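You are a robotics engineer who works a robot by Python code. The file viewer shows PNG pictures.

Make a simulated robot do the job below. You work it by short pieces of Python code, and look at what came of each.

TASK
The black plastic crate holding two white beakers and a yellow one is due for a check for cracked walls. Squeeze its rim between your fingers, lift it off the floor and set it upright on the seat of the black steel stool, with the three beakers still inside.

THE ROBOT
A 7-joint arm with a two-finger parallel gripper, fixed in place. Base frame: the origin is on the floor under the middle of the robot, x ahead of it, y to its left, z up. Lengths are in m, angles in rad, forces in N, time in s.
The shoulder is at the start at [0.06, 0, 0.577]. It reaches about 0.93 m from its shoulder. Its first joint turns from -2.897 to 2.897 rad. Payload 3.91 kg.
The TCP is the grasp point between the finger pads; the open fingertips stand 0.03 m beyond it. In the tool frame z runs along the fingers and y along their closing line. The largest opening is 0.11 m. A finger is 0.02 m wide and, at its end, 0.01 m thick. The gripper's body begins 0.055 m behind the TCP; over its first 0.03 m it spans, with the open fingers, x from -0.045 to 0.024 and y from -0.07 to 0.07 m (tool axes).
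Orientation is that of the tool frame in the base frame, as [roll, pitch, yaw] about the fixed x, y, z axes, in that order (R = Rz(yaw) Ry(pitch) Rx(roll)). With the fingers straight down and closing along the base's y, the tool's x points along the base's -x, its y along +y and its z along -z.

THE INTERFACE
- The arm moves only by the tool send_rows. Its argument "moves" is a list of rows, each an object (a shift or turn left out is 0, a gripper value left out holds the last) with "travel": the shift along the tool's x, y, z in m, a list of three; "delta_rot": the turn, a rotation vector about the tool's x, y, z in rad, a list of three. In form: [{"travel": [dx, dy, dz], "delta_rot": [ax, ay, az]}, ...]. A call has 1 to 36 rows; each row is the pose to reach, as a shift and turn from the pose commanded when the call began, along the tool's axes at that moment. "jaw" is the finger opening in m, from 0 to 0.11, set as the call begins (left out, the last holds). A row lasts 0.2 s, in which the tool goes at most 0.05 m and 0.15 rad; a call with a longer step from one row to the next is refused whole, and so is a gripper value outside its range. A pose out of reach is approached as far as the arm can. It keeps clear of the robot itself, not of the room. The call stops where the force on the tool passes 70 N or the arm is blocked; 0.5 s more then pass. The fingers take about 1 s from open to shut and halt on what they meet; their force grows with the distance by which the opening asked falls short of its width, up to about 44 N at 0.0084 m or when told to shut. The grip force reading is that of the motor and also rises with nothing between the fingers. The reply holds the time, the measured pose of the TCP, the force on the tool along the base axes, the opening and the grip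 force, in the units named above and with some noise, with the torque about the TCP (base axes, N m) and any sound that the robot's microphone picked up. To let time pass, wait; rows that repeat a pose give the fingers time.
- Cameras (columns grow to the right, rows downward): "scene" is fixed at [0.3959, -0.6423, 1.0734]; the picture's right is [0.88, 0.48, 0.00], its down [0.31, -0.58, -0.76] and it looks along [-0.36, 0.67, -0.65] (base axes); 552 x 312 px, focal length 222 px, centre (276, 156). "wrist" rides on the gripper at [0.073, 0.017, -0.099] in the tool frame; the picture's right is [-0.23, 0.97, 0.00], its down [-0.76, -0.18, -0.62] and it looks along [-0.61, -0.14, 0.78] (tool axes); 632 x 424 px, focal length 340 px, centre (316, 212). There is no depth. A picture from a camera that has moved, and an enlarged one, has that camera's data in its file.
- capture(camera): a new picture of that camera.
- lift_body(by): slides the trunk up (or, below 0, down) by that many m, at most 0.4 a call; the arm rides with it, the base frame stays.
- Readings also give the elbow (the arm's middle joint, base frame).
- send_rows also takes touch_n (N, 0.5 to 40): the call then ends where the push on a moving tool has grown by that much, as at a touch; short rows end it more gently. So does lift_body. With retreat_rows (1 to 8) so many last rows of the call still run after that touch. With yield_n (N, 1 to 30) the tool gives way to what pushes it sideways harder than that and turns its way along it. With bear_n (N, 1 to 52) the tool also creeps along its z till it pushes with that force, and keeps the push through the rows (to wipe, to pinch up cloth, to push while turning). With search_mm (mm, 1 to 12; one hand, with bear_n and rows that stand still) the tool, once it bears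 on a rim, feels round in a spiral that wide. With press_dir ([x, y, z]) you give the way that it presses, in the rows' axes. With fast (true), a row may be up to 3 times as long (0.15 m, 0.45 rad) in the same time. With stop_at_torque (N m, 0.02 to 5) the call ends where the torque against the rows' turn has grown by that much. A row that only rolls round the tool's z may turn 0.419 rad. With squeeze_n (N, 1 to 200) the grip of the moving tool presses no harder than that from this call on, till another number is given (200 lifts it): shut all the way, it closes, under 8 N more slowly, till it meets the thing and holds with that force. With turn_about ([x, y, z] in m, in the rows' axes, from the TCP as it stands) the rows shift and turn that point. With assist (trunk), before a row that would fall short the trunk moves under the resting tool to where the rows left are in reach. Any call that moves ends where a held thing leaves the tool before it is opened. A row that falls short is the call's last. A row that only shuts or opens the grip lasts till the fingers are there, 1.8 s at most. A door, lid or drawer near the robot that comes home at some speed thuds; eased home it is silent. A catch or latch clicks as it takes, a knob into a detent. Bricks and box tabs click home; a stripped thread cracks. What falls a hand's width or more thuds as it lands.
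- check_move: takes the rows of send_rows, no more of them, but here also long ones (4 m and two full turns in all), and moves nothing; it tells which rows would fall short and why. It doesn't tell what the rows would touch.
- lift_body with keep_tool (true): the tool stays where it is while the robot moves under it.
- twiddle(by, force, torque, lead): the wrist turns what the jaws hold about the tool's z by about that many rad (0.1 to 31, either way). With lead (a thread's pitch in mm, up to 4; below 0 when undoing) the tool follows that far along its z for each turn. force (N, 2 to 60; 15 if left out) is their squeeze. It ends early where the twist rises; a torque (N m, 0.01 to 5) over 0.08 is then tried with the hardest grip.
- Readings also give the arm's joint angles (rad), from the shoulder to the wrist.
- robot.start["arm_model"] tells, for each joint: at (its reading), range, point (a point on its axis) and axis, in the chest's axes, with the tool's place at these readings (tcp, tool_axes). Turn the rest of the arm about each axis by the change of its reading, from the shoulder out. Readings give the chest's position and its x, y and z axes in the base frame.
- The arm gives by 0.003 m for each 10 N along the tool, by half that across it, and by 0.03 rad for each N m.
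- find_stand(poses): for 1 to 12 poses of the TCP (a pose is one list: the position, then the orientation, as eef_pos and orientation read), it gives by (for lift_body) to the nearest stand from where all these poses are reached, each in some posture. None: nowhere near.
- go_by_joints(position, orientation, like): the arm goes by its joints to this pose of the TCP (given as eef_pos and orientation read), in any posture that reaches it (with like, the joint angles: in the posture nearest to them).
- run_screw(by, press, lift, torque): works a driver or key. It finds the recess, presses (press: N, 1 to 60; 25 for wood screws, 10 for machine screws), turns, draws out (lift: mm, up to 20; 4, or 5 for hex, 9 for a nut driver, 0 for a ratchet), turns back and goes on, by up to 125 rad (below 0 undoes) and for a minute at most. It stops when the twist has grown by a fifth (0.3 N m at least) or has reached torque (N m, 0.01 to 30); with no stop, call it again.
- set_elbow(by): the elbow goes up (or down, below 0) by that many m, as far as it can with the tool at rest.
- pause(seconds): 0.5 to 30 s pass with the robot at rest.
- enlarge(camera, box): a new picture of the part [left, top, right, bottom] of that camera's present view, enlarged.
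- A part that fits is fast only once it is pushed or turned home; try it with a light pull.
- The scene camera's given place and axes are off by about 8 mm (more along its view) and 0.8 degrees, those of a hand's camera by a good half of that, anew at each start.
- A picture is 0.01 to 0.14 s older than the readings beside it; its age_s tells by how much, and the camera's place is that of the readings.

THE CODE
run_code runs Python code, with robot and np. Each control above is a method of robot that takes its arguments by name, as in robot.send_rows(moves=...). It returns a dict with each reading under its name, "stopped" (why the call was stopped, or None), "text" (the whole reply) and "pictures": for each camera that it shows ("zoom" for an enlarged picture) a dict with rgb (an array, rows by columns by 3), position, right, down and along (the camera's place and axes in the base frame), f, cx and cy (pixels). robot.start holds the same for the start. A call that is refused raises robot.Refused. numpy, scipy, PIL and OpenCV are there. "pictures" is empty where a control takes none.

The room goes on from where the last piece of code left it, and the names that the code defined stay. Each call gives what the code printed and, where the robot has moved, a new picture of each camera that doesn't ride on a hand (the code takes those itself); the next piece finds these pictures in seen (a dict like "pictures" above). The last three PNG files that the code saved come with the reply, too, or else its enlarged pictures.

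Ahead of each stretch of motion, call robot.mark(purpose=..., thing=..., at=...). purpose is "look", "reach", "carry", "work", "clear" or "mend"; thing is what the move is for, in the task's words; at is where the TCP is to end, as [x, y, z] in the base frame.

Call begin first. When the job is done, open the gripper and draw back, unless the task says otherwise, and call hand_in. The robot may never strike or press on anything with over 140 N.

Request:
begin()

```text
The code runs in /workdir/runs/start0.
clock: 0.0
eef_pos: [0.4058, 0.1469, 0.8603]
orientation: [-3.14, -0.001, -3.141]
wrist_force: [-0.2, -1.2, 0.1]
moment: [0.0, 0.0, 0.0]
grip_width: 0.11
grip_force: 0.0
joint angles: [-0.417, 0.021, -0.021, 1.319, 0.002, 1.801, 0.396]
elbow: [0.1011, 0.0157, 0.9496]
trunk travel left (down, up): [-0.132, 0.058]
chest position: [0.0013, 0.002, 0.576]
chest axes: [[1.0, -0.0002, -0.0011], [0.0002, 1.0, -0.0017], [0.0011, 0.0017, 1.0]]
at 0 s; pictures: scene
```

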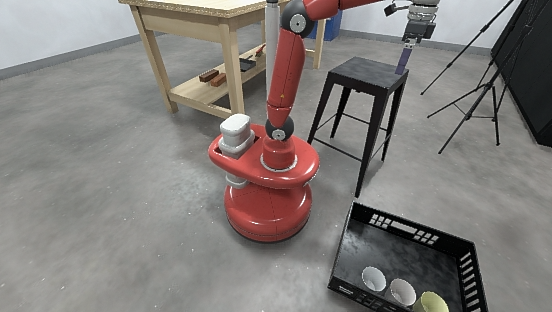

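```python
from PIL import Image
print({k:(v if k not in('pictures',) else None) for k,v in robot.start.items()})
s=robot.capture(camera='scene'); w=robot.capture(camera='wrist')
S=s['pictures']['scene']; W=w['pictures']['wrist']
for P in (S,W): print({k:v for k,v in P.items() if k!='rgb'})
Image.fromarray(S['rgb']).resize((1656,936),Image.LANCZOS).save('s.png')
Image.fromarray(W['rgb']).save('w.png')
```

```text
{'stopped': None, 'text': 'clock: 0.0\neef_pos: [0.4058, 0.1469, 0.8603]\norientation: [-3.14, -0.001, -3.141]\nwrist_force: [-0.2, -1.2, 0.1]\nmoment: [0.0, 0.0, 0.0]\ngrip_width: 0.11\ngrip_force: 0.0\njoint angles: [-0.417, 0.021, -0.021, 1.319, 0.002, 1.801, 0.396]\nelbow: [0.1011, 0.0157, 0.9496]\ntrunk travel left (down, up): [-0.132, 0.058]\nchest position: [0.0013, 0.002, 0.576]\nchest axes: [[1.0, -0.0002, -0.0011], [0.0002, 1.0, -0.0017], [0.0011, 0.0017, 1.0]]', 'clock': 0.0, 'eef_pos': [0.4058, 0.1469, 0.8603], 'orientation': [-3.14, -0.001, -3.141], 'wrist_force': [-0.2, -1.2, 0.1], 'moment': [0.0, 0.0, 0.0], 'grip_width': 0.11, 'grip_force': 0.0, 'joint angles': [-0.417, 0.021, -0.021, 1.319, 0.002, 1.801, 0.396], 'elbow': [0.1011, 0.0157, 0.9496], 'trunk travel left (down, up)': [-0.132, 0.058], 'chest position': [0.0013, 0.002, 0.576], 'chest axes': [[1.0, -0.0002, -0.0011], [0.0002, 1.0, -0.0017], [0.0011, 0.0017, 1.0]], 'pictures': None, 'arm_model': {'at': [-0.41713, 0.02112, -0.02182, 1.31912, 0.00105, 1.80101, 0.39567], 'range': [[-2.86234, 2.86234], [-1.46608, 2.05949], [-2.56563, 2.56563], [0.03491, 2.56563], [-2.86234, 2.86234], [-2.00713, 2.00713], [-3.00197, 3.00197]], 'point': [[0.0596, -0.0007, -0.1672], [0.0594, -0.001, 0.0003], [0.0614, -0.0002, 0.1126], [0.1013, 0.0162, 0.3739], [0.1926, 0.0542, 0.4363], [0.4037, 0.1423, 0.4904], [0.4037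, 0.1425, 0.4204]], 'axis': [[0.0011, 0.0017, -1.0], [-0.4052, 0.9142, 0.0012], [0.0183, 0.0068, 0.9998], [-0.3851, 0.9229, 0.0007], [0.8982, 0.3747, 0.23], [-0.3854, 0.9228, 0.0018], [0.0011, 0.0024, -1.0]], 'slides': [False, False, False, False, False, False, False], 'tcp': [0.4039, 0.1428, 0.2854], 'tool_axes': [[-1.0, 0.0002, -0.0011], [0.0001, 1.0, 0.0024], [0.0011, 0.0024, -1.0]]}}
{'position': array([ 0.3959, -0.6423,  1.0734]), 'right': array([0.8799, 0.4752, 0.    ]), 'down': array([ 0.3112, -0.5762, -0.7557]), 'along': array([-0.3591,  0.665 , -0.6549]), 'f': 222.3, 'cx': 276.0, 'cy': 156.0, 'age_s': 0.113}
{'position': array([0.3315, 0.1623, 0.9586]), 'right': array([ 0.2279,  0.9737, -0.0019]), 'down': array([ 0.7627, -0.1773,  0.622 ]), 'along': array([ 0.6054, -0.1432, -0.783 ]), 'f': 339.9, 'cx': 316.0, 'cy': 212.0, 'age_s': 0.093}
at 0 s; pictures: s.png, w.png
```

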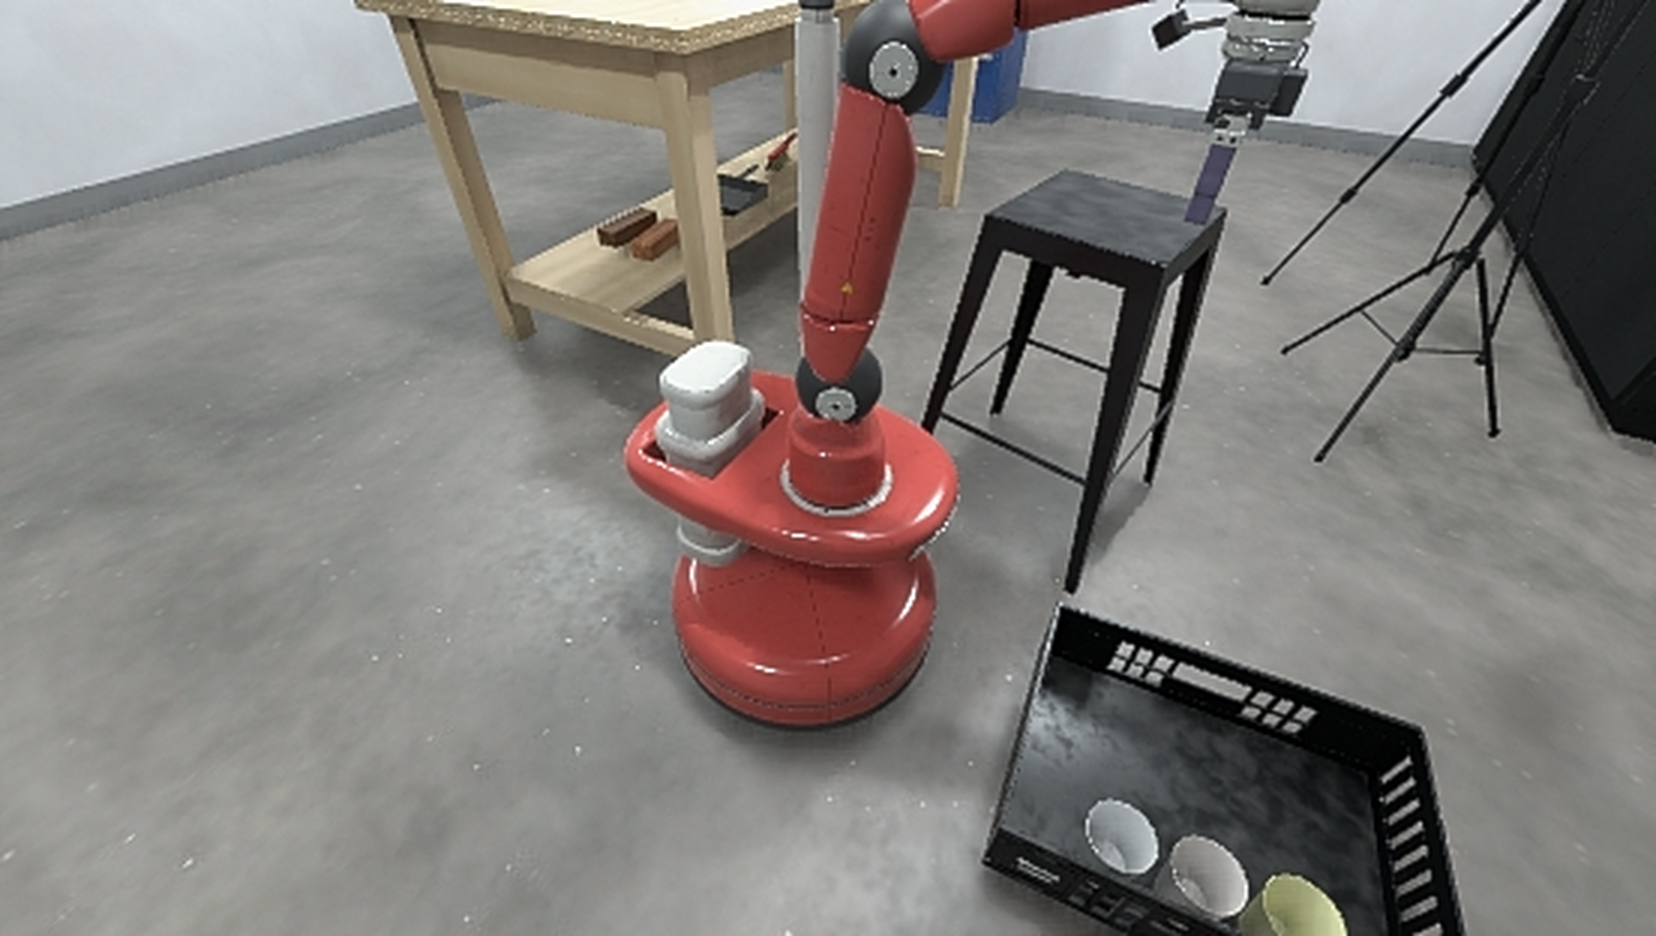

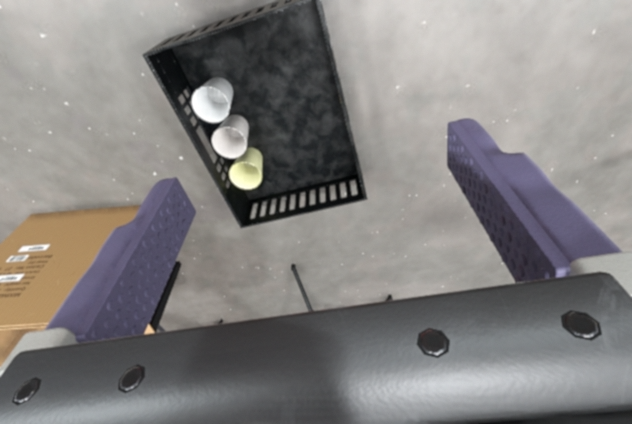

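```python
def zoom(cam,box,name):
    r=robot.enlarge(camera=cam,box=box); P=r['pictures']['zoom']
    Image.fromarray(P['rgb']).save(name); print(name,P['rgb'].shape,{k:v for k,v in P.items() if k!='rgb'})
    return P
Z1=zoom('scene',[310,180,510,312],'z1.png')
Z2=zoom('wrist',[130,0,390,240],'z2.png')
Z3=zoom('scene',[290,40,430,210],'z3.png')
```

```text
z1.png (312, 552, 3) {'position': array([ 0.3959, -0.6423,  1.0734]), 'right': array([0.8799, 0.4752, 0.    ]), 'down': array([ 0.3112, -0.5762, -0.7557]), 'along': array([-0.3591,  0.665 , -0.6549]), 'f': 525.5, 'cx': -40.7, 'cy': -56.7, 'age_s': 0.113}
z2.png (424, 632, 3) {'position': array([0.3315, 0.1623, 0.9586]), 'right': array([ 0.2279,  0.9737, -0.0019]), 'down': array([ 0.7627, -0.1773,  0.622 ]), 'along': array([ 0.6054, -0.1432, -0.783 ]), 'f': 600.5, 'cx': 414.9, 'cy': 374.5, 'age_s': 0.093}
z3.png (312, 552, 3) {'position': array([ 0.3959, -0.6423,  1.0734]), 'right': array([0.8799, 0.4752, 0.    ]), 'down': array([ 0.3112, -0.5762, -0.7557]), 'along': array([-0.3591,  0.665 , -0.6549]), 'f': 408.0, 'cx': 121.8, 'cy': 212.9, 'age_s': 0.113}
at 0 s; pictures: z1.png, z2.png, z3.png
```

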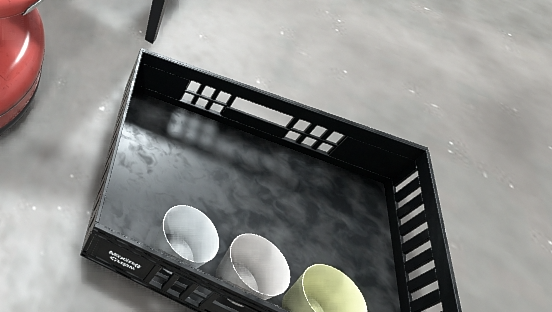

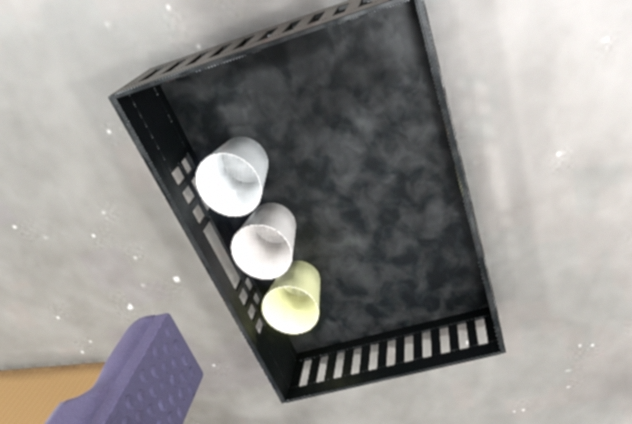

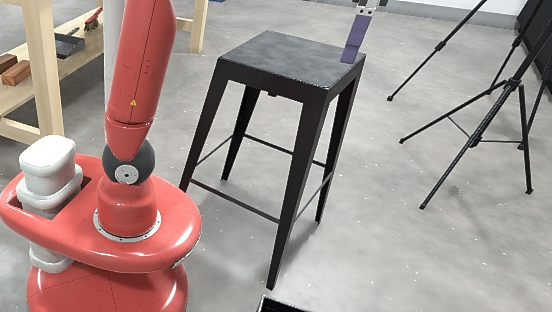

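```python
def ray(P,u,v):
    d=np.array(P['along'])+np.array(P['right'])*(u-P['cx'])/P['f']+np.array(P['down'])*(v-P['cy'])/P['f']
    return np.array(P['position']),d/np.linalg.norm(d)
def onz(P,u,v,z):
    o,d=ray(P,u,v); return o+d*(z-o[2])/d[2]
def tri(*rs):
    A=np.zeros((3,3));b=np.zeros(3)
    for o,d in rs:
        M=np.eye(3)-np.outer(d,d);A+=M;b+=M@o
    p=np.linalg.solve(A,b)
    return p,[np.linalg.norm(np.cross(p-o,d)) for o,d in rs]
def proj(P,p):
    q=np.array(p)-P['position'];z=q@P['along']
    return np.array([P['cx']+P['f']*(q@P['right'])/z,P['cy']+P['f']*(q@P['down'])/z])
np.set_printoptions(precision=4,suppress=True)
print('D',tri(ray(Z1,82,254),ray(Z2,111,96)))
print('B',tri(ray(Z1,428,148),ray(Z2,505,351)))
print('cup1',tri(ray(Z1,191,233),ray(Z2,229,184)))
print('cup2',tri(ray(Z1,260,264),ray(Z2,262,251)))
print('cup3',tri(ray(Z1,335,296),ray(Z2,291,310)))
for z in (0.13,0.15,0.17,0.19):
    print(z,[onz(Z1,*p,z) for p in [(140,49),(428,148),(82,254)]],[onz(Z2,*p,z) for p in [(111,96),(283,402),(505,351)]])
for p in [(271,289),(318,224),(224,180)]: print(onz(Z3,*p,0))
Z4=zoom('scene',[320,45,420,105],'z4.png')
Z5=zoom('scene',[290,120,410,205],'z5.png')
Z6=zoom('wrist',[130,20,260,120],'z6.png')
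```

```text
D (array([ 0.4296, -0.2678,  0.1282]), [np.float64(0.007685794256184879), np.float64(0.007685794256184915)])
B (array([0.913 , 0.1712, 0.1827]), [np.float64(0.0034713351885248826), np.float64(0.0034713351885249117)])
cup1 (array([ 0.5718, -0.1598,  0.1462]), [np.float64(0.0024670485852166437), np.float64(0.002467048585216772)])
cup2 (array([ 0.6771, -0.1546,  0.1452]), [np.float64(0.0030638077143960176), np.float64(0.00306380771439598)])
cup3 (array([ 0.782 , -0.1481,  0.1471]), [np.float64(0.004136602433255788), np.float64(0.00413660243325565)])
0.13 [array([0.403 , 0.1907, 0.13  ]), array([0.9394, 0.2167, 0.13  ]), array([ 0.4219, -0.2696,  0.13  ])] [array([ 0.437 , -0.2663,  0.13  ]), array([ 0.9801, -0.239 ,  0.13  ]), array([0.9571, 0.1724, 0.13  ])]
0.15 [array([0.4028, 0.1731, 0.15  ]), array([0.9279, 0.1985, 0.15  ]), array([ 0.4213, -0.2775,  0.15  ])] [array([ 0.4345, -0.256 ,  0.15  ]), array([ 0.9644, -0.2293,  0.15  ]), array([0.942 , 0.1721, 0.15  ])]
0.17 [array([0.4027, 0.1554, 0.17  ]), array([0.9164, 0.1803, 0.17  ]), array([ 0.4208, -0.2854,  0.17  ])] [array([ 0.4319, -0.2456,  0.17  ]), array([ 0.9488, -0.2196,  0.17  ]), array([0.9269, 0.1719, 0.17  ])]
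0.19 [array([0.4025, 0.1378, 0.19  ]), array([0.9049, 0.1621, 0.19  ]), array([ 0.4202, -0.2933,  0.19  ])] [array([ 0.4294, -0.2353,  0.19  ]), array([ 0.9331, -0.2099,  0.19  ]), array([0.9118, 0.1717, 0.19  ])]
[0.4238 0.344  0.    ]
[0.5111 0.7527 0.    ]
[0.0999 0.8586 0.    ]
z4.png (312, 552, 3) {'position': array([ 0.3959, -0.6423,  1.0734]), 'right': array([0.8799, 0.4752, 0.    ]), 'down': array([ 0.3112, -0.5762, -0.7557]), 'along': array([-0.3591,  0.665 , -0.6549]), 'f': 1156.1, 'cx': -212.8, 'cy': 577.2, 'age_s': 0.113}
z5.png (312, 552, 3) {'position': array([ 0.3959, -0.6423,  1.0734]), 'right': array([0.8799, 0.4752, 0.    ]), 'down': array([ 0.3112, -0.5762, -0.7557]), 'along': array([-0.3591,  0.665 , -0.6549]), 'f': 816.1, 'cx': 4.4, 'cy': 132.1, 'age_s': 0.113}
z6.png (424, 632, 3) {'position': array([0.3315, 0.1623, 0.9586]), 'right': array([ 0.2279,  0.9737, -0.0019]), 'down': array([ 0.7627, -0.1773,  0.622 ]), 'along': array([ 0.6054, -0.1432, -0.783 ]), 'f': 1441.2, 'cx': 829.0, 'cy': 814.1, 'age_s': 0.093}
at 0 s; pictures: z4.png, z5.png, z6.png
```

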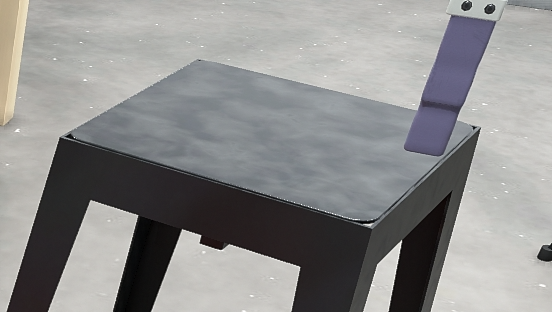

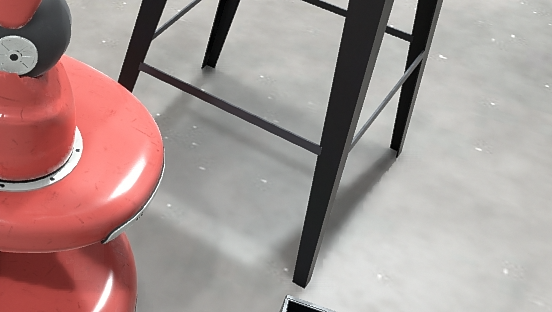

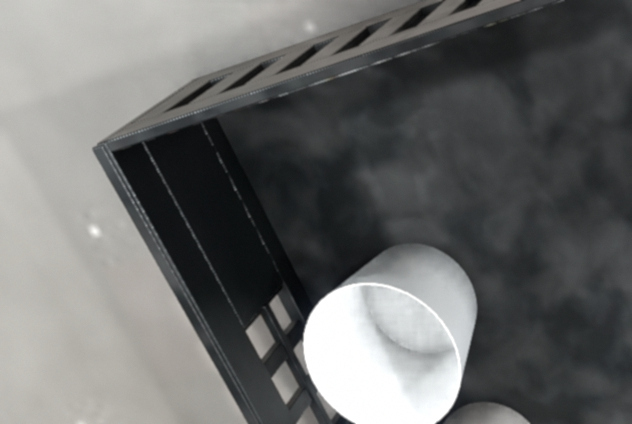

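```python
pb=onz(Z6,197,77,0);print('D bottom',pb)
print(tri((pb,np.array([0,0,1.])),ray(Z6,94,148)))
feet=[onz(Z5,*p,0) for p in [(305,288),(399,157),(203,68)]];print(feet,(feet[0]+feet[2])/2)
for z in (0.55,0.6,0.62,0.65,0.7):
    c=np.array([onz(Z4,*p,z) for p in [(60,137),(372,229),(481,127),(197,59)]])
    print(z,c.mean(0),c[:,:2].round(3).tolist(),np.linalg.norm(c-np.roll(c,1,0),axis=1))
for n,p in dict(bench1=(517,338),bench3=(950,206),tri1=(1320,460),tri2=(1284,352),tri3=(1494,435),tri4=(1265,283),blk=(1620,432)).items(): print(n,onz(S,p[0]/3,p[1]/3,0))
for p in [(293,266),(178,263),(30,215)]: print(onz(W,*p,0),onz(W,*p,0.35))
Z7=zoom('scene',[320,255,420,312],'z7.png')
Z8=zoom('scene',[345,195,445,252],'z8.png')
Z9=zoom('wrist',[170,80,280,190],'z9.png')
for n in ('z7','z8','z9'):
    im=np.array(Image.open(n+'.png')).astype(float)/255
    Image.fromarray((im**0.55*255).astype('uint8')).resize((im.shape[1]*2,im.shape[0]*2),Image.LANCZOS).save(n+'.png')
```

```text
D bottom [ 0.432  -0.2555  0.    ]
(array([ 0.4329, -0.2553,  0.1585]), [np.float64(0.0008876004816862523), np.float64(0.0008876004816862157)])
[array([0.4287, 0.338 , 0.    ]), array([0.516 , 0.7465, 0.    ]), array([0.0905, 0.8463, 0.    ])] [0.2596 0.5922 0.    ]
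0.55 [0.2374 0.9212 0.55  ] [[0.011, 0.778], [0.386, 0.679], [0.465, 1.062], [0.087, 1.165]] [0.394  0.3882 0.3912 0.392 ]
0.6 [0.2525 0.7719 0.6   ] [[0.048, 0.643], [0.387, 0.553], [0.459, 0.9], [0.116, 0.992]] [0.3564 0.3511 0.3538 0.3546]
0.62 [0.2586 0.7121 0.62  ] [[0.063, 0.588], [0.388, 0.503], [0.456, 0.834], [0.128, 0.923]] [0.3413 0.3363 0.3389 0.3396]
0.65 [0.2677 0.6225 0.65  ] [[0.085, 0.507], [0.388, 0.427], [0.452, 0.737], [0.146, 0.82]] [0.3187 0.314  0.3164 0.3171]
0.7 [0.2828 0.4732 0.7   ] [[0.121, 0.371], [0.389, 0.301], [0.445, 0.574], [0.175, 0.647]] [0.2811 0.277  0.2791 0.2797]
bench1 [-1.3595  0.5329  0.    ]
bench3 [-0.5647  2.2908  0.    ]
tri1 [0.8718 1.0571 0.    ]
tri2 [0.7823 1.5932 0.    ]
tri3 [1.2724 1.3881 0.    ]
tri4 [0.712  2.0968 0.    ]
blk [1.5653 1.5608 0.    ]
[ 1.3281 -0.1702  0.    ] [ 0.9642 -0.0488  0.35  ]
[ 1.2044 -0.6241  0.    ] [ 0.8857 -0.337   0.35  ]
[ 0.8508 -1.0287 -0.    ] [ 0.6612 -0.5939  0.35  ]
z7.png (312, 552, 3) {'position': array([ 0.3959, -0.6423,  1.0734]), 'right': array([0.8799, 0.4752, 0.    ]), 'down': array([ 0.3112, -0.5762, -0.7557]), 'along': array([-0.3591,  0.665 , -0.6549]), 'f': 1217.0, 'cx': -238.5, 'cy': -541.9, 'age_s': 0.113}
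z8.png (312, 552, 3) {'position': array([ 0.3959, -0.6423,  1.0734]), 'right': array([0.8799, 0.4752, 0.    ]), 'down': array([ 0.3112, -0.5762, -0.7557]), 'along': array([-0.3591,  0.665 , -0.6549]), 'f': 1217.0, 'cx': -375.4, 'cy': -213.5, 'age_s': 0.113}
z9.png (424, 632, 3) {'position': array([0.3315, 0.1623, 0.9586]), 'right': array([ 0.2279,  0.9737, -0.0019]), 'down': array([ 0.7627, -0.1773,  0.622 ]), 'along': array([ 0.6054, -0.1432, -0.783 ]), 'f': 1310.2, 'cx': 666.8, 'cy': 508.8, 'age_s': 0.093}
at 0 s; pictures: z7.png, z8.png, z9.png
```

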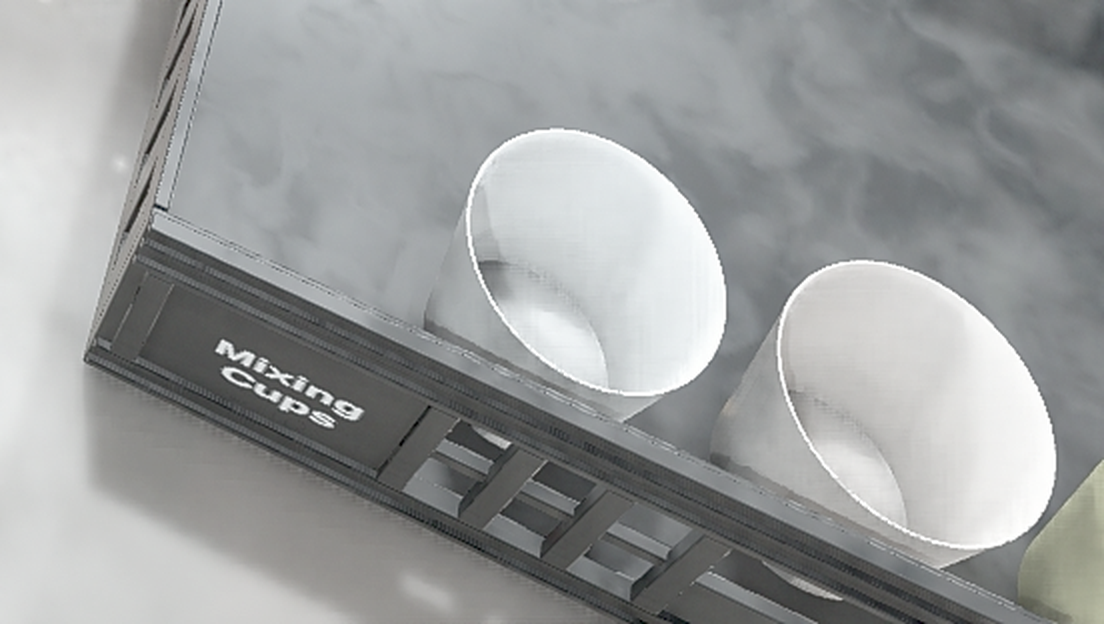

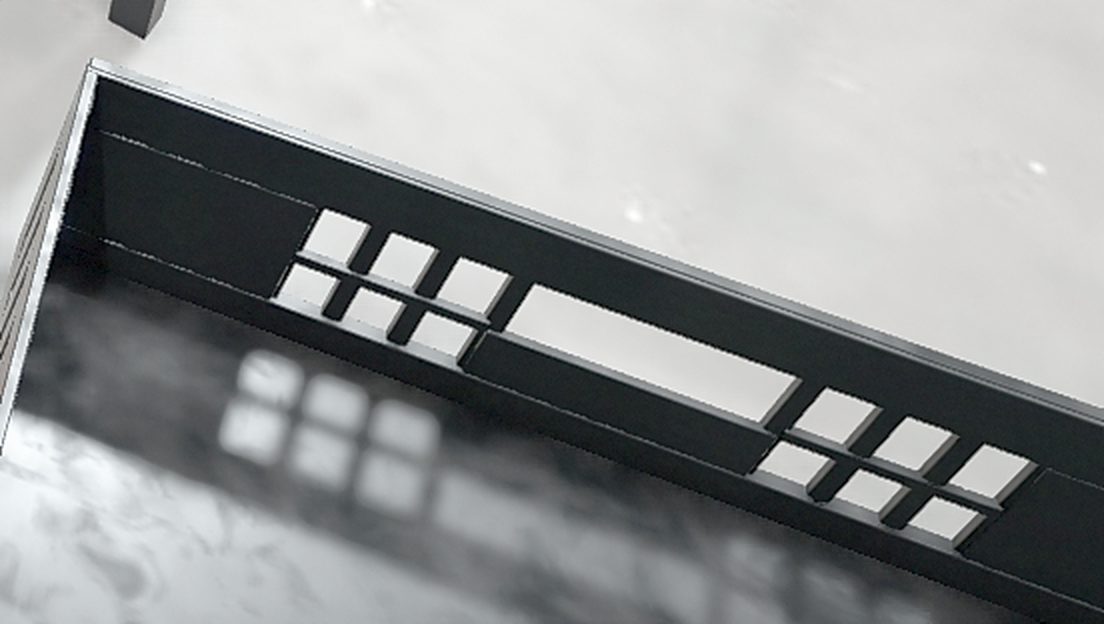

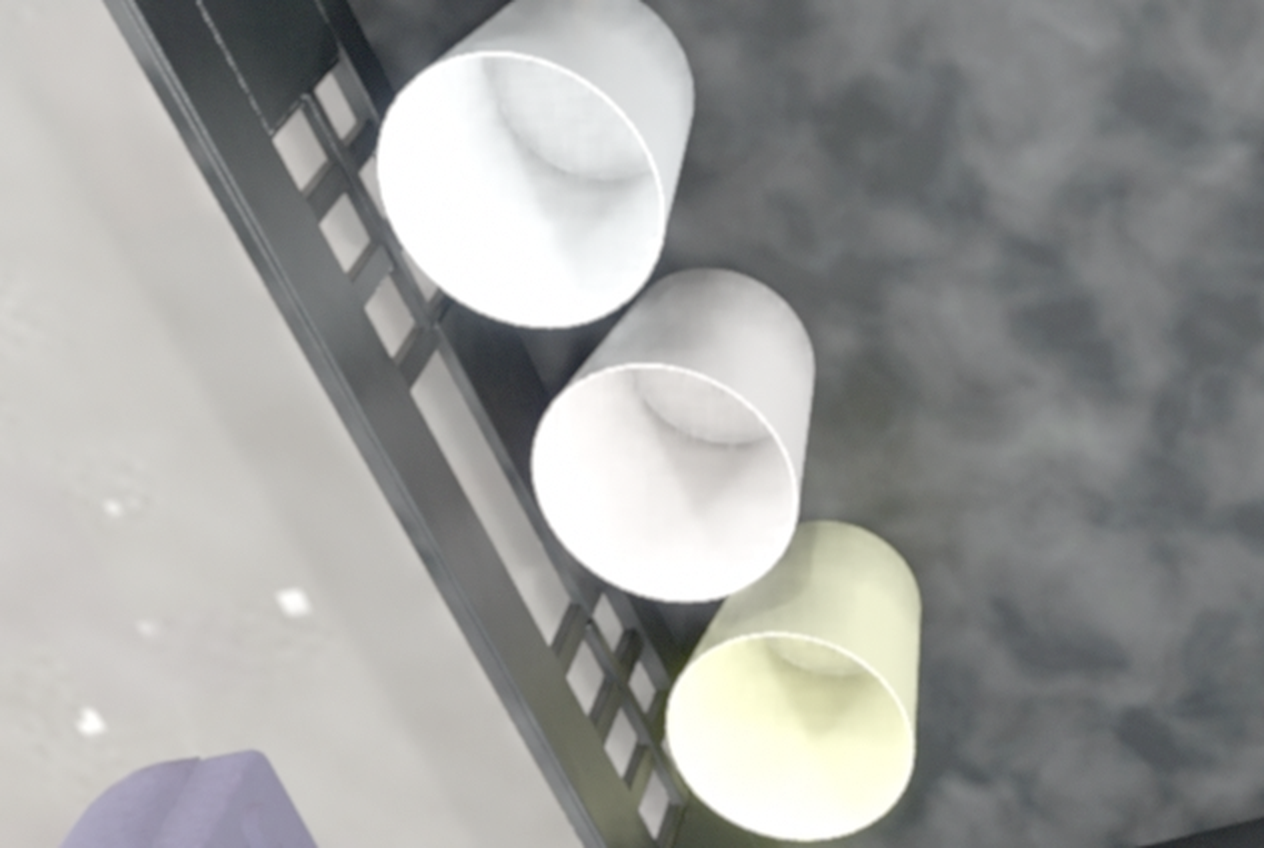

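```python
from scipy.spatial.transform import Rotation as Rot
def RR(o): return Rot.from_euler('xyz',o).as_matrix()
def onplane(P,u,v,p0,n):
    o,d=ray(P,u,v); return o+d*((np.array(p0)-o)@n)/(d@n)
R0=RR(w['orientation']);p0=np.array(w['eef_pos'])
for uv in [(178,178),(160,180),(135,220),(115,230),(48,328),(78,342),(448,123),(474,119),(502,152),(524,154),(620,250),(570,265)]:
    print(uv,R0.T@(onplane(W,*uv,p0+R0[:,0]*0.01,R0[:,0])-p0))
# beaker rims in Z9 (picture shown x2)
for z in (0.135,0.146):
  for pts in ([(378,170),(500,53),(664,215),(550,328)],[(532,465),(645,364),(797,505),(690,602)],[(667,720),(775,633),(914,752),(810,840)]):
    Q=np.array([onz(Z9,u/2,v/2,z)[:2] for u,v in pts])
    sol=np.linalg.lstsq(np.c_[2*Q,np.ones(4)],(Q**2).sum(1),rcond=None)[0];print(z,sol[:2],np.sqrt(sol[2]+sol[:2]@sol[:2]))
for z in (0.16,0.17):
  print(z,[onz(Z9,u/2,v/2,z) for u,v in [(105,0),(140,0),(587,847),(612,847)]])
pw=np.array([0.69,-0.226,0]);nw=np.array([-0.05,1,0])
print([onplane(Z9,u/2,v/2,pw,nw) for u,v in [(412,390),(553,652),(440,325),(585,605),(270,135),(335,55)]])
print(robot.find_stand(poses=[[0.69,-0.232,0.12,np.pi,0,np.pi+0.05],[0.69,-0.232,0.25,np.pi,0,np.pi+0.05]]))
print(robot.find_stand(poses=[[0.69,-0.232,0.12,np.pi,0,np.pi+0.05],[0.55,-0.1,0.87,np.pi,0,np.pi-0.3],[0.23,0.41,0.8,np.pi,0,np.pi-0.23]]))
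```

```text
Traceback (most recent call last):
  File "code5", line 6, in <module>
    R0=RR(w['orientation']);p0=np.array(w['eef_pos'])
          ~^^^^^^^^^^^^^^^
KeyError: 'orientation'
at 0 s; pictures: none, as the robot has not moved
```

```python
R0=RR(robot.start['orientation']);p0=np.array(robot.start['eef_pos'])
for uv in [(178,178),(160,180),(135,220),(115,230),(48,328),(78,342),(448,123),(474,119),(502,152),(524,154),(620,250),(570,265)]:
    print(uv,R0.T@(onplane(W,*uv,p0+R0[:,0]*0.01,R0[:,0])-p0))
for z in (0.135,0.146):
  for pts in ([(378,170),(500,53),(664,215),(550,328)],[(532,465),(645,364),(797,505),(690,602)],[(667,720),(775,633),(914,752),(810,840)]):
    Q=np.array([onz(Z9,u/2,v/2,z)[:2] for u,v in pts])
    sol=np.linalg.lstsq(np.c_[2*Q,np.ones(4)],(Q**2).sum(1),rcond=None)[0];print(z,sol[:2],np.sqrt(sol[2]+sol[:2]@sol[:2]))
for z in (0.16,0.17):
  print(z,[onz(Z9,u/2,v/2,z) for u,v in [(105,0),(140,0),(587,847),(612,847)]])
pw=np.array([0.69,-0.226,0]);nw=np.array([-0.05,1,0])
print([onplane(Z9,u/2,v/2,pw,nw) for u,v in [(412,390),(553,652),(440,325),(585,605),(270,135),(335,55)]])
print(robot.find_stand(poses=[[0.69,-0.232,0.12,np.pi,0,np.pi+0.05],[0.69,-0.232,0.25,np.pi,0,np.pi+0.05]]))
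print(robot.find_stand(poses=[[0.69,-0.232,0.12,np.pi,0,np.pi+0.05],[0.55,-0.1,0.87,np.pi,0,np.pi-0.3],[0.23,0.41,0.8,np.pi,0,np.pi-0.23]]))
```

```text
(178, 178) [ 0.01   -0.0613  0.0262]
(160, 180) [ 0.01   -0.0705  0.0279]
(135, 220) [ 0.01   -0.0699  0.0002]
(115, 230) [ 0.01   -0.0763 -0.0039]
(48, 328) [ 0.01   -0.0758 -0.0447]
(78, 342) [ 0.01   -0.0626 -0.0507]
(448, 123) [0.01   0.052  0.0247]
(474, 119) [0.01   0.0612 0.0235]
(502, 152) [ 0.01    0.0608 -0.0019]
(524, 154) [ 0.01    0.0659 -0.0053]
(620, 250) [ 0.01    0.0662 -0.047 ]
(570, 265) [ 0.01    0.0554 -0.049 ]
0.135 [ 0.5803 -0.1656] 0.04516103343627045
0.135 [ 0.6875 -0.1601] 0.04526948948329389
0.135 [ 0.7947 -0.1541] 0.0452513195204078
0.146 [ 0.577  -0.1612] 0.04455786276142796
0.146 [ 0.6828 -0.1558] 0.04466487026970068
0.146 [ 0.7885 -0.1499] 0.04464694298479634
0.16 [array([ 0.4894, -0.2519,  0.16  ]), array([ 0.4917, -0.2417,  0.16  ]), array([ 0.8078, -0.2347,  0.16  ]), array([ 0.8099, -0.2257,  0.16  ])]
0.17 [array([ 0.4874, -0.2467,  0.17  ]), array([ 0.4897, -0.2366,  0.17  ]), array([ 0.8018, -0.2297,  0.17  ]), array([ 0.8039, -0.2208,  0.17  ])]
[array([ 0.6338, -0.2288,  0.1367]), array([ 0.7387, -0.2236,  0.1376]), array([ 0.6294, -0.229 ,  0.0937]), array([ 0.7434, -0.2233,  0.0957]), array([ 0.5431, -0.2333,  0.1389]), array([ 0.5415, -0.2334,  0.068 ])]
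{'stopped': None, 'text': 'by: None', 'by': None, 'pictures': {}}
{'stopped': None, 'text': 'by: None', 'by': None, 'pictures': {}}
at 0 s; pictures: scene
```

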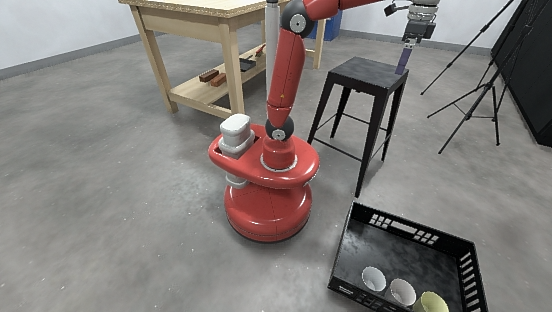

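```python
AM=robot.start['arm_model']
qa=np.array(AM['at']);PT=np.array(AM['point']);AX=np.array(AM['axis']);AX/=np.linalg.norm(AX,axis=1)[:,None];RG=np.array(AM['range'])
CH=np.array(robot.start['chest position'])
def fk(q,dz=0):
    R=np.eye(3);t=np.zeros(3);pts=[]
    for i in range(7):
        pts.append(R@PT[i]+t)
        Ri=Rot.from_rotvec(AX[i]*(q[i]-qa[i])).as_matrix()
        t=t+R@(PT[i]-Ri@PT[i]);R=R@Ri
    off=CH+[0,0,dz]
    return R@np.array(AM['tcp'])+t+off,R@np.array(AM['tool_axes']).T,np.array(pts)+off
from scipy.optimize import least_squares
def ik(p,R,dz=0,q0=qa):
    def f(q):
        a,b,_=fk(q,dz);return np.r_[a-p,0.3*Rot.from_matrix(b@R.T).as_rotvec(),0.002*q[2]]
    r=least_squares(f,np.clip(q0,RG[:,0]+1e-3,RG[:,1]-1e-3),bounds=(RG[:,0],RG[:,1]));return r.x,np.linalg.norm(r.fun[:6])
def Rdown(yaw): return RR([np.pi,0,np.pi+yaw])
for dz in (0,-0.06,-0.13): print(dz,ik(np.array([0.69,-0.232,0.12]),Rdown(0.05),dz))
def row(pc,Rc,p,R): return dict(travel=(Rc.T@(np.array(p)-pc)).tolist(),delta_rot=Rot.from_matrix(Rc.T@R).as_rotvec().tolist())
for p in ([0.685,-0.232,0.12],[0.685,-0.232,0.25],[0.67,0.16,0.12]):
    print(p,robot.check_move(moves=[row(p0,R0,p,Rdown(0.05))])['text'])
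    print(robot.find_stand(poses=[p+[np.pi,0,-np.pi+0.05]])['text'])
print(robot.check_move(moves=[row(p0,R0,[0.425,-0.05,0.12],Rdown(0.05+np.pi/2))])['text'])
```

```text
0 (array([ 0.3556,  1.6899, -0.    ,  0.4989, -0.0026,  0.9531, -0.4041]), np.float64(1.1073090710321589e-13))
-0.06 (array([ 0.3554,  1.4883, -0.    ,  0.7515, -0.0026,  0.9022, -0.4038]), np.float64(4.290942079573751e-09))
-0.13 (array([ 0.3552,  1.3199, -0.    ,  0.8968, -0.0026,  0.9253, -0.4036]), np.float64(3.97288990798577e-11))
[0.685, -0.232, 0.12] every row is in reach
by: -0.1
[0.685, -0.232, 0.25] every row is in reach
by: -0.1
[0.67, 0.16, 0.12] every row is in reach
by: -0.1
every row is in reach
at 0 s; pictures: scene
```

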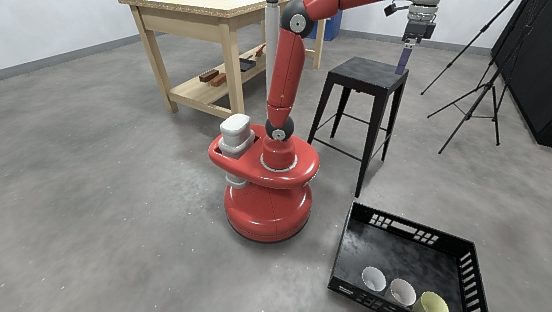

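```python
def Rz(a): return Rot.from_euler('z',a).as_matrix()
def boxdist(pts,g,yaw):
    # crate frame: origin at grip, x along wall, y into crate
    L=(pts-g)@Rz(yaw)
    lo=np.array([-0.262,-0.006,-0.125]);hi=np.array([0.262,0.40,0.05])
    return np.linalg.norm(np.maximum(0,np.maximum(lo-L,L-hi)),axis=1)
SC=np.array([0.27,0.593]);SY=-0.235
def stoolpts():
    out=[]
    for z in np.linspace(0,0.66,23):
        h=0.215+(0.157-0.215)*z/0.66
        for t in np.linspace(-1,1,13):
            for a,b in((t,1),(t,-1),(1,t),(-1,t)): out.append(np.r_[SC,z]+Rz(SY)@[a*h,b*h,0])
    return np.array(out)
SP=stoolpts()
def clear(g,yaw,dz=0):
    g=np.array(g);q,e=ik(g,Rdown(yaw),dz);_,_,P=fk(q,dz)
    up=np.linspace(P[1],P[3],12);fo=np.linspace(P[3],P[5],12)
    col=np.array([[0,0,z] for z in np.linspace(0,0.42+dz,8)])
    ring=np.array([[0.25*np.cos(a),0.25*np.sin(a),z] for a in np.linspace(0,6.28,60) for z in np.linspace(0,0.42+dz,8)])
    return q.round(2),round(e,4),[round(float(x),3) for x in (boxdist(up,g,yaw).min()-0.07,boxdist(fo,g,yaw).min()-0.06,boxdist(ring,g,yaw).min(),boxdist(SP,g,yaw).min())]
for g,y in [([.685,-.235,.12],.05),([.66,-.235,.4],0.0),([.6,-.23,.65],-0.25),([.52,-.18,.84],-0.55),([.53,-.0,.85],-0.55),([.48,.2,.85],-0.45),([.37,.34,.85],-0.3),([.24,.42,.85],-0.235),([.24,.42,.78],-0.235),([.55,0,.85],0.05),([.55,0,.85],-0.235),([.54,-.12,.85],-0.235)]:
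    print(g,y,clear(g,y))
# the pole beside the arm
Zp=zoom('scene',[200,0,340,150],'zp.png')
```

```text
[0.685, -0.235, 0.12] 0.05 (array([ 0.36,  1.66, -0.  ,  0.56, -0.  ,  0.92, -0.41]), np.float64(0.0), [0.264, 0.095, 0.161, 0.181])
[0.66, -0.235, 0.4] 0.0 (array([ 0.38,  0.97, -0.  ,  1.16, -0.  ,  1.01, -0.37]), np.float64(0.0), [0.209, 0.095, 0.148, 0.197])
[0.6, -0.23, 0.65] -0.25 (array([ 0.4 ,  0.59, -0.  ,  1.13, -0.  ,  1.43, -0.15]), np.float64(0.0), [0.099, 0.095, 0.164, 0.173])
[0.52, -0.18, 0.84] -0.55 (array([ 0.37,  0.38, -0.  ,  0.91, -0.  ,  1.86,  0.18]), np.float64(0.0), [0.006, 0.0, 0.299, 0.169])
[0.53, -0.0, 0.85] -0.55 (array([ 0.  ,  0.3 , -0.  ,  0.99, -0.  ,  1.85,  0.55]), np.float64(0.0), [0.094, 0.058, 0.316, 0.097])
[0.48, 0.2, 0.85] -0.45 (array([-0.44,  0.29, -0.  ,  1.01, -0.  ,  1.84,  0.89]), np.float64(0.0), [0.177, 0.075, 0.337, 0.065])
[0.37, 0.34, 0.85] -0.3 (array([-0.83,  0.27,  0.  ,  1.04, -0.  ,  1.84,  1.13]), np.float64(0.0), [0.218, 0.08, 0.353, 0.065])
[0.24, 0.42, 0.85] -0.235 (array([-1.17,  0.26,  0.  ,  1.05,  0.  ,  1.83,  1.4 ]), np.float64(0.0), [0.245, 0.082, 0.37, 0.065])
[0.24, 0.42, 0.78] -0.235 (array([-1.17,  0.2 ,  0.  ,  1.34,  0.  ,  1.6 ,  1.4 ]), np.float64(0.0), [0.28, 0.093, 0.314, 0.0])
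[0.55, 0, 0.85] 0.05 (array([ 0.  ,  0.38, -0.  ,  0.88, -0.  ,  1.89, -0.05]), np.float64(0.0), [-0.015, -0.025, 0.307, 0.066])
[0.55, 0, 0.85] -0.235 (array([ 0.  ,  0.38, -0.  ,  0.88, -0.  ,  1.89,  0.23]), np.float64(0.0), [0.012, 0.005, 0.309, 0.065])
[0.54, -0.12, 0.85] -0.235 (array([ 0.25,  0.4 , -0.  ,  0.84, -0.  ,  1.9 , -0.01]), np.float64(0.0), [-0.017, -0.028, 0.308, 0.099])
zp.png (312, 552, 3) {'position': array([ 0.3959, -0.6423,  1.0734]), 'right': array([0.8799, 0.4752, 0.    ]), 'down': array([ 0.3112, -0.5762, -0.7557]), 'along': array([-0.3591,  0.665 , -0.6549]), 'f': 462.4, 'cx': 288.5, 'cy': 324.5, 'age_s': 0.113}
at 0 s; pictures: zp.png
```

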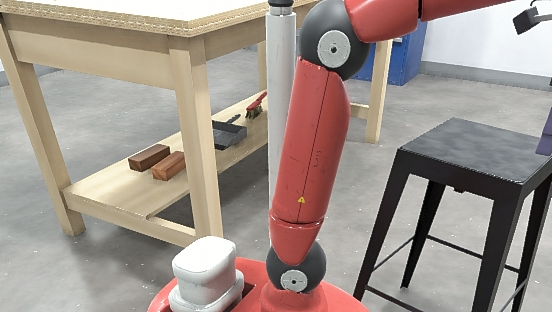

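```python
from scipy.interpolate import BPoly
cur=dict(p=p0.copy(),R=R0.copy())
def show(r):
    print({k:r.get(k) for k in ('stopped','clock','eef_pos','orientation','wrist_force','moment','grip_width','grip_force','joint angles','elbow','chest position')})
def mkrows(poses): return [row(cur['p'],cur['R'],p,R) for p,R in poses]
def send(poses,**kw):
    r=robot.send_rows(moves=mkrows(poses),**kw)
    if r['stopped'] is None: cur['p'],cur['R']=np.array(poses[-1][0]),poses[-1][1]
    else: cur['p'],cur['R']=np.array(r['eef_pos']),RR(r['orientation'])
    print(r['text']);return r
def prof(n,a=0.25):
    t=(np.arange(n)+.5)/n;v=np.minimum(1,np.minimum(t,1-t)/a);s=np.cumsum(v);return s/s[-1]
def bez(cp,n,a=0.25):
    B=BPoly(np.array(cp,float)[:,None,:],[0,1]);u=np.linspace(0,1,400);X=B(u)
    L=np.r_[0,np.cumsum(np.linalg.norm(np.diff(X[:,:3],axis=0),axis=1))];s=prof(n,a)
    return B(np.interp(s*L[-1],L,u)),s
def slerp(Ra,Rb,s): return Ra@Rot.from_rotvec(s*Rot.from_matrix(Ra.T@Rb).as_rotvec()).as_matrix()
tgt=np.array([0.685,-0.235,0.235])
X,s=bez([p0,[0.58,-0.1,0.68],[0.685,-0.235,0.45],tgt],24)
poses=[(x,slerp(R0,Rdown(0.052),k)) for x,k in zip(X,s)]
print(np.linalg.norm(np.diff(X,axis=0),axis=1).max())
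c=robot.check_move(moves=mkrows(poses))['text'];print(c)
if 'every row' in c:
    robot.mark(purpose='reach',thing='rim of the black plastic crate',at=tgt.tolist())
    r=send(poses,jaw=0.03)
    W2=robot.capture(camera='wrist')['pictures']['wrist']
    Image.fromarray(W2['rgb']).resize((1264,848),Image.LANCZOS).save('w.png')
```

```text
0.045430337617362745
every row is in reach
clock: 5.8
eef_pos: [0.6839, -0.2369, 0.2356]
orientation: [3.138, 0.004, -3.094]
wrist_force: [0.2, 0.0, -0.4]
moment: [-0.02, 0.01, -0.02]
grip_width: 0.0305
grip_force: 0.1
joint angles: [0.3, 1.33, -0.148, 0.923, 0.192, 0.895, -0.503]
elbow: [0.4144, -0.1177, 0.6305]
joints allow a turn about the tool's z of: [3.84, -2.793]
trunk travel left (down, up): [-0.132, 0.058]
chest position: [0.0024, 0.0, 0.5771]
chest axes: [[1.0, 0.0, -0.0037], [0.0, 1.0, 0.0003], [0.0037, -0.0003, 1.0]]
at 6 s; pictures: scene, w.png
```

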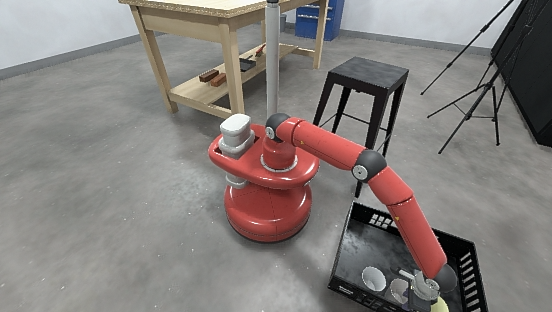

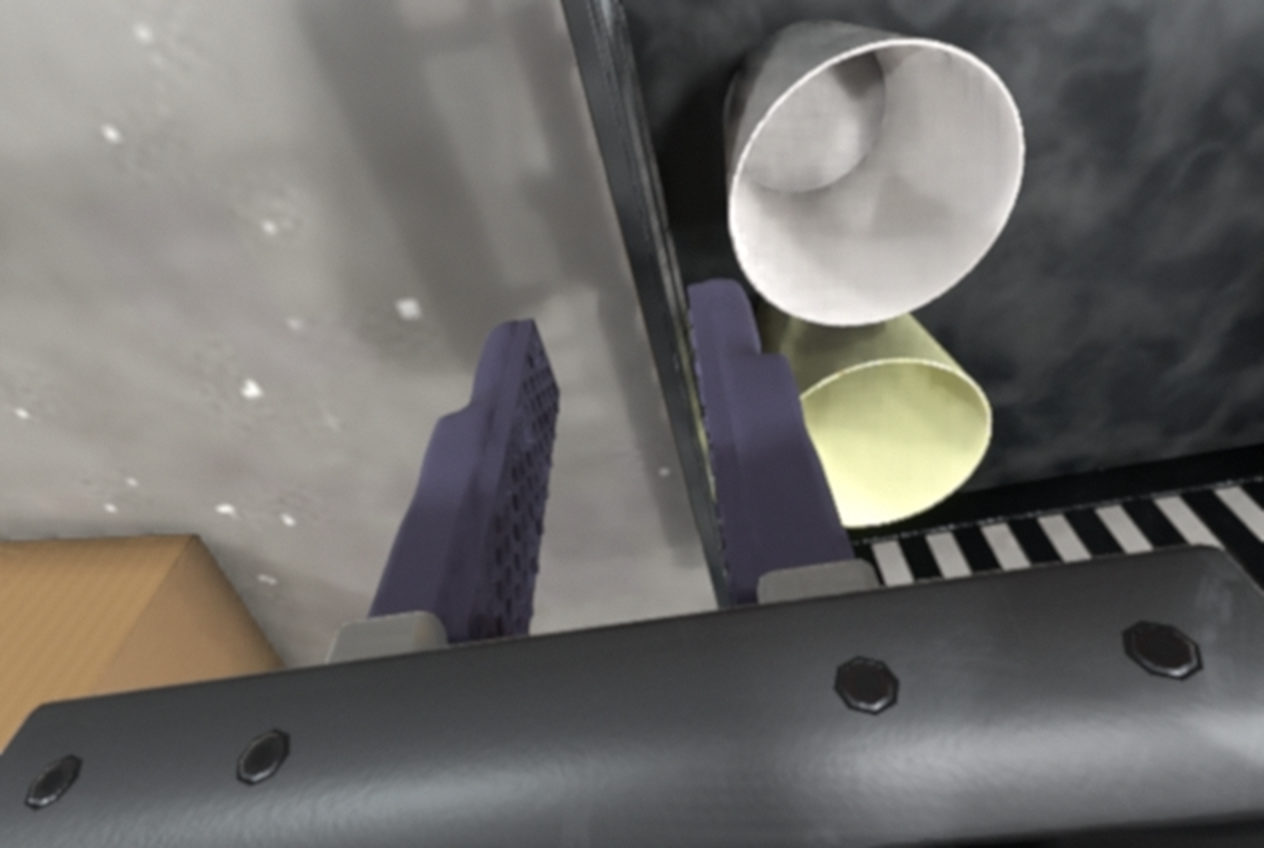

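```python
r2=r
def zoom2(cam,box,name,g=0.7):
    P=robot.enlarge(camera=cam,box=box)['pictures']['zoom'];im=P['rgb']/255.
    Image.fromarray((im**g*255).astype('uint8')).resize((im.shape[1]*2,im.shape[0]*2),Image.LANCZOS).save(name);return P
Y1=zoom2('wrist',[220,110,400,230],'y1.png')
Y2=zoom2('wrist',[260,0,520,175],'y2.png')
Y3=zoom2('scene',[320,45,420,105],'y3.png')
R2=RR(r2['orientation']);p2=np.array(r2['eef_pos'])
print({k:v for k,v in W2.items() if k!='rgb'})
for z in (0.16,0.17,0.18):
    print(z,[onz(W2,u/2,v/2,z) for u,v in [(561,0),(622,0),(635,280),(680,280),(719,608)]])
for uv in [(533,320),(497,325),(688,286),(738,281)]:
    print(uv,R2.T@(onplane(W2,uv[0]/2,uv[1]/2,p2+R2[:,0]*0.01,R2[:,0])-p2))
```

```text
{'position': array([ 0.6089, -0.2229,  0.3339]), 'right': array([0.1801, 0.9836, 0.0051]), 'down': array([ 0.768 , -0.1438,  0.6241]), 'along': array([ 0.6145, -0.1085, -0.7814]), 'f': 339.9, 'cx': 316.0, 'cy': 212.0, 'age_s': 0.121}
0.16 [array([ 0.6262, -0.2409,  0.16  ]), array([ 0.6286, -0.2278,  0.16  ]), array([ 0.6951, -0.2369,  0.16  ]), array([ 0.6974, -0.2245,  0.16  ]), array([ 0.8492, -0.229 ,  0.16  ])]
0.17 [array([ 0.6252, -0.2399,  0.17  ]), array([ 0.6275, -0.2276,  0.17  ]), array([ 0.6901, -0.2361,  0.17  ]), array([ 0.6923, -0.2244,  0.17  ]), array([ 0.8354, -0.2287,  0.17  ])]
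0.18 [array([ 0.6242, -0.2389,  0.18  ]), array([ 0.6264, -0.2273,  0.18  ]), array([ 0.6851, -0.2353,  0.18  ]), array([ 0.6872, -0.2243,  0.18  ]), array([ 0.8216, -0.2283,  0.18  ])]
(533, 320) [ 0.01   -0.0178  0.0245]
(497, 325) [ 0.01   -0.0258  0.0257]
(688, 286) [0.01   0.0146 0.0252]
(738, 281) [0.01   0.0244 0.023 ]
at 6 s; pictures: y1.png, y2.png, y3.png
```

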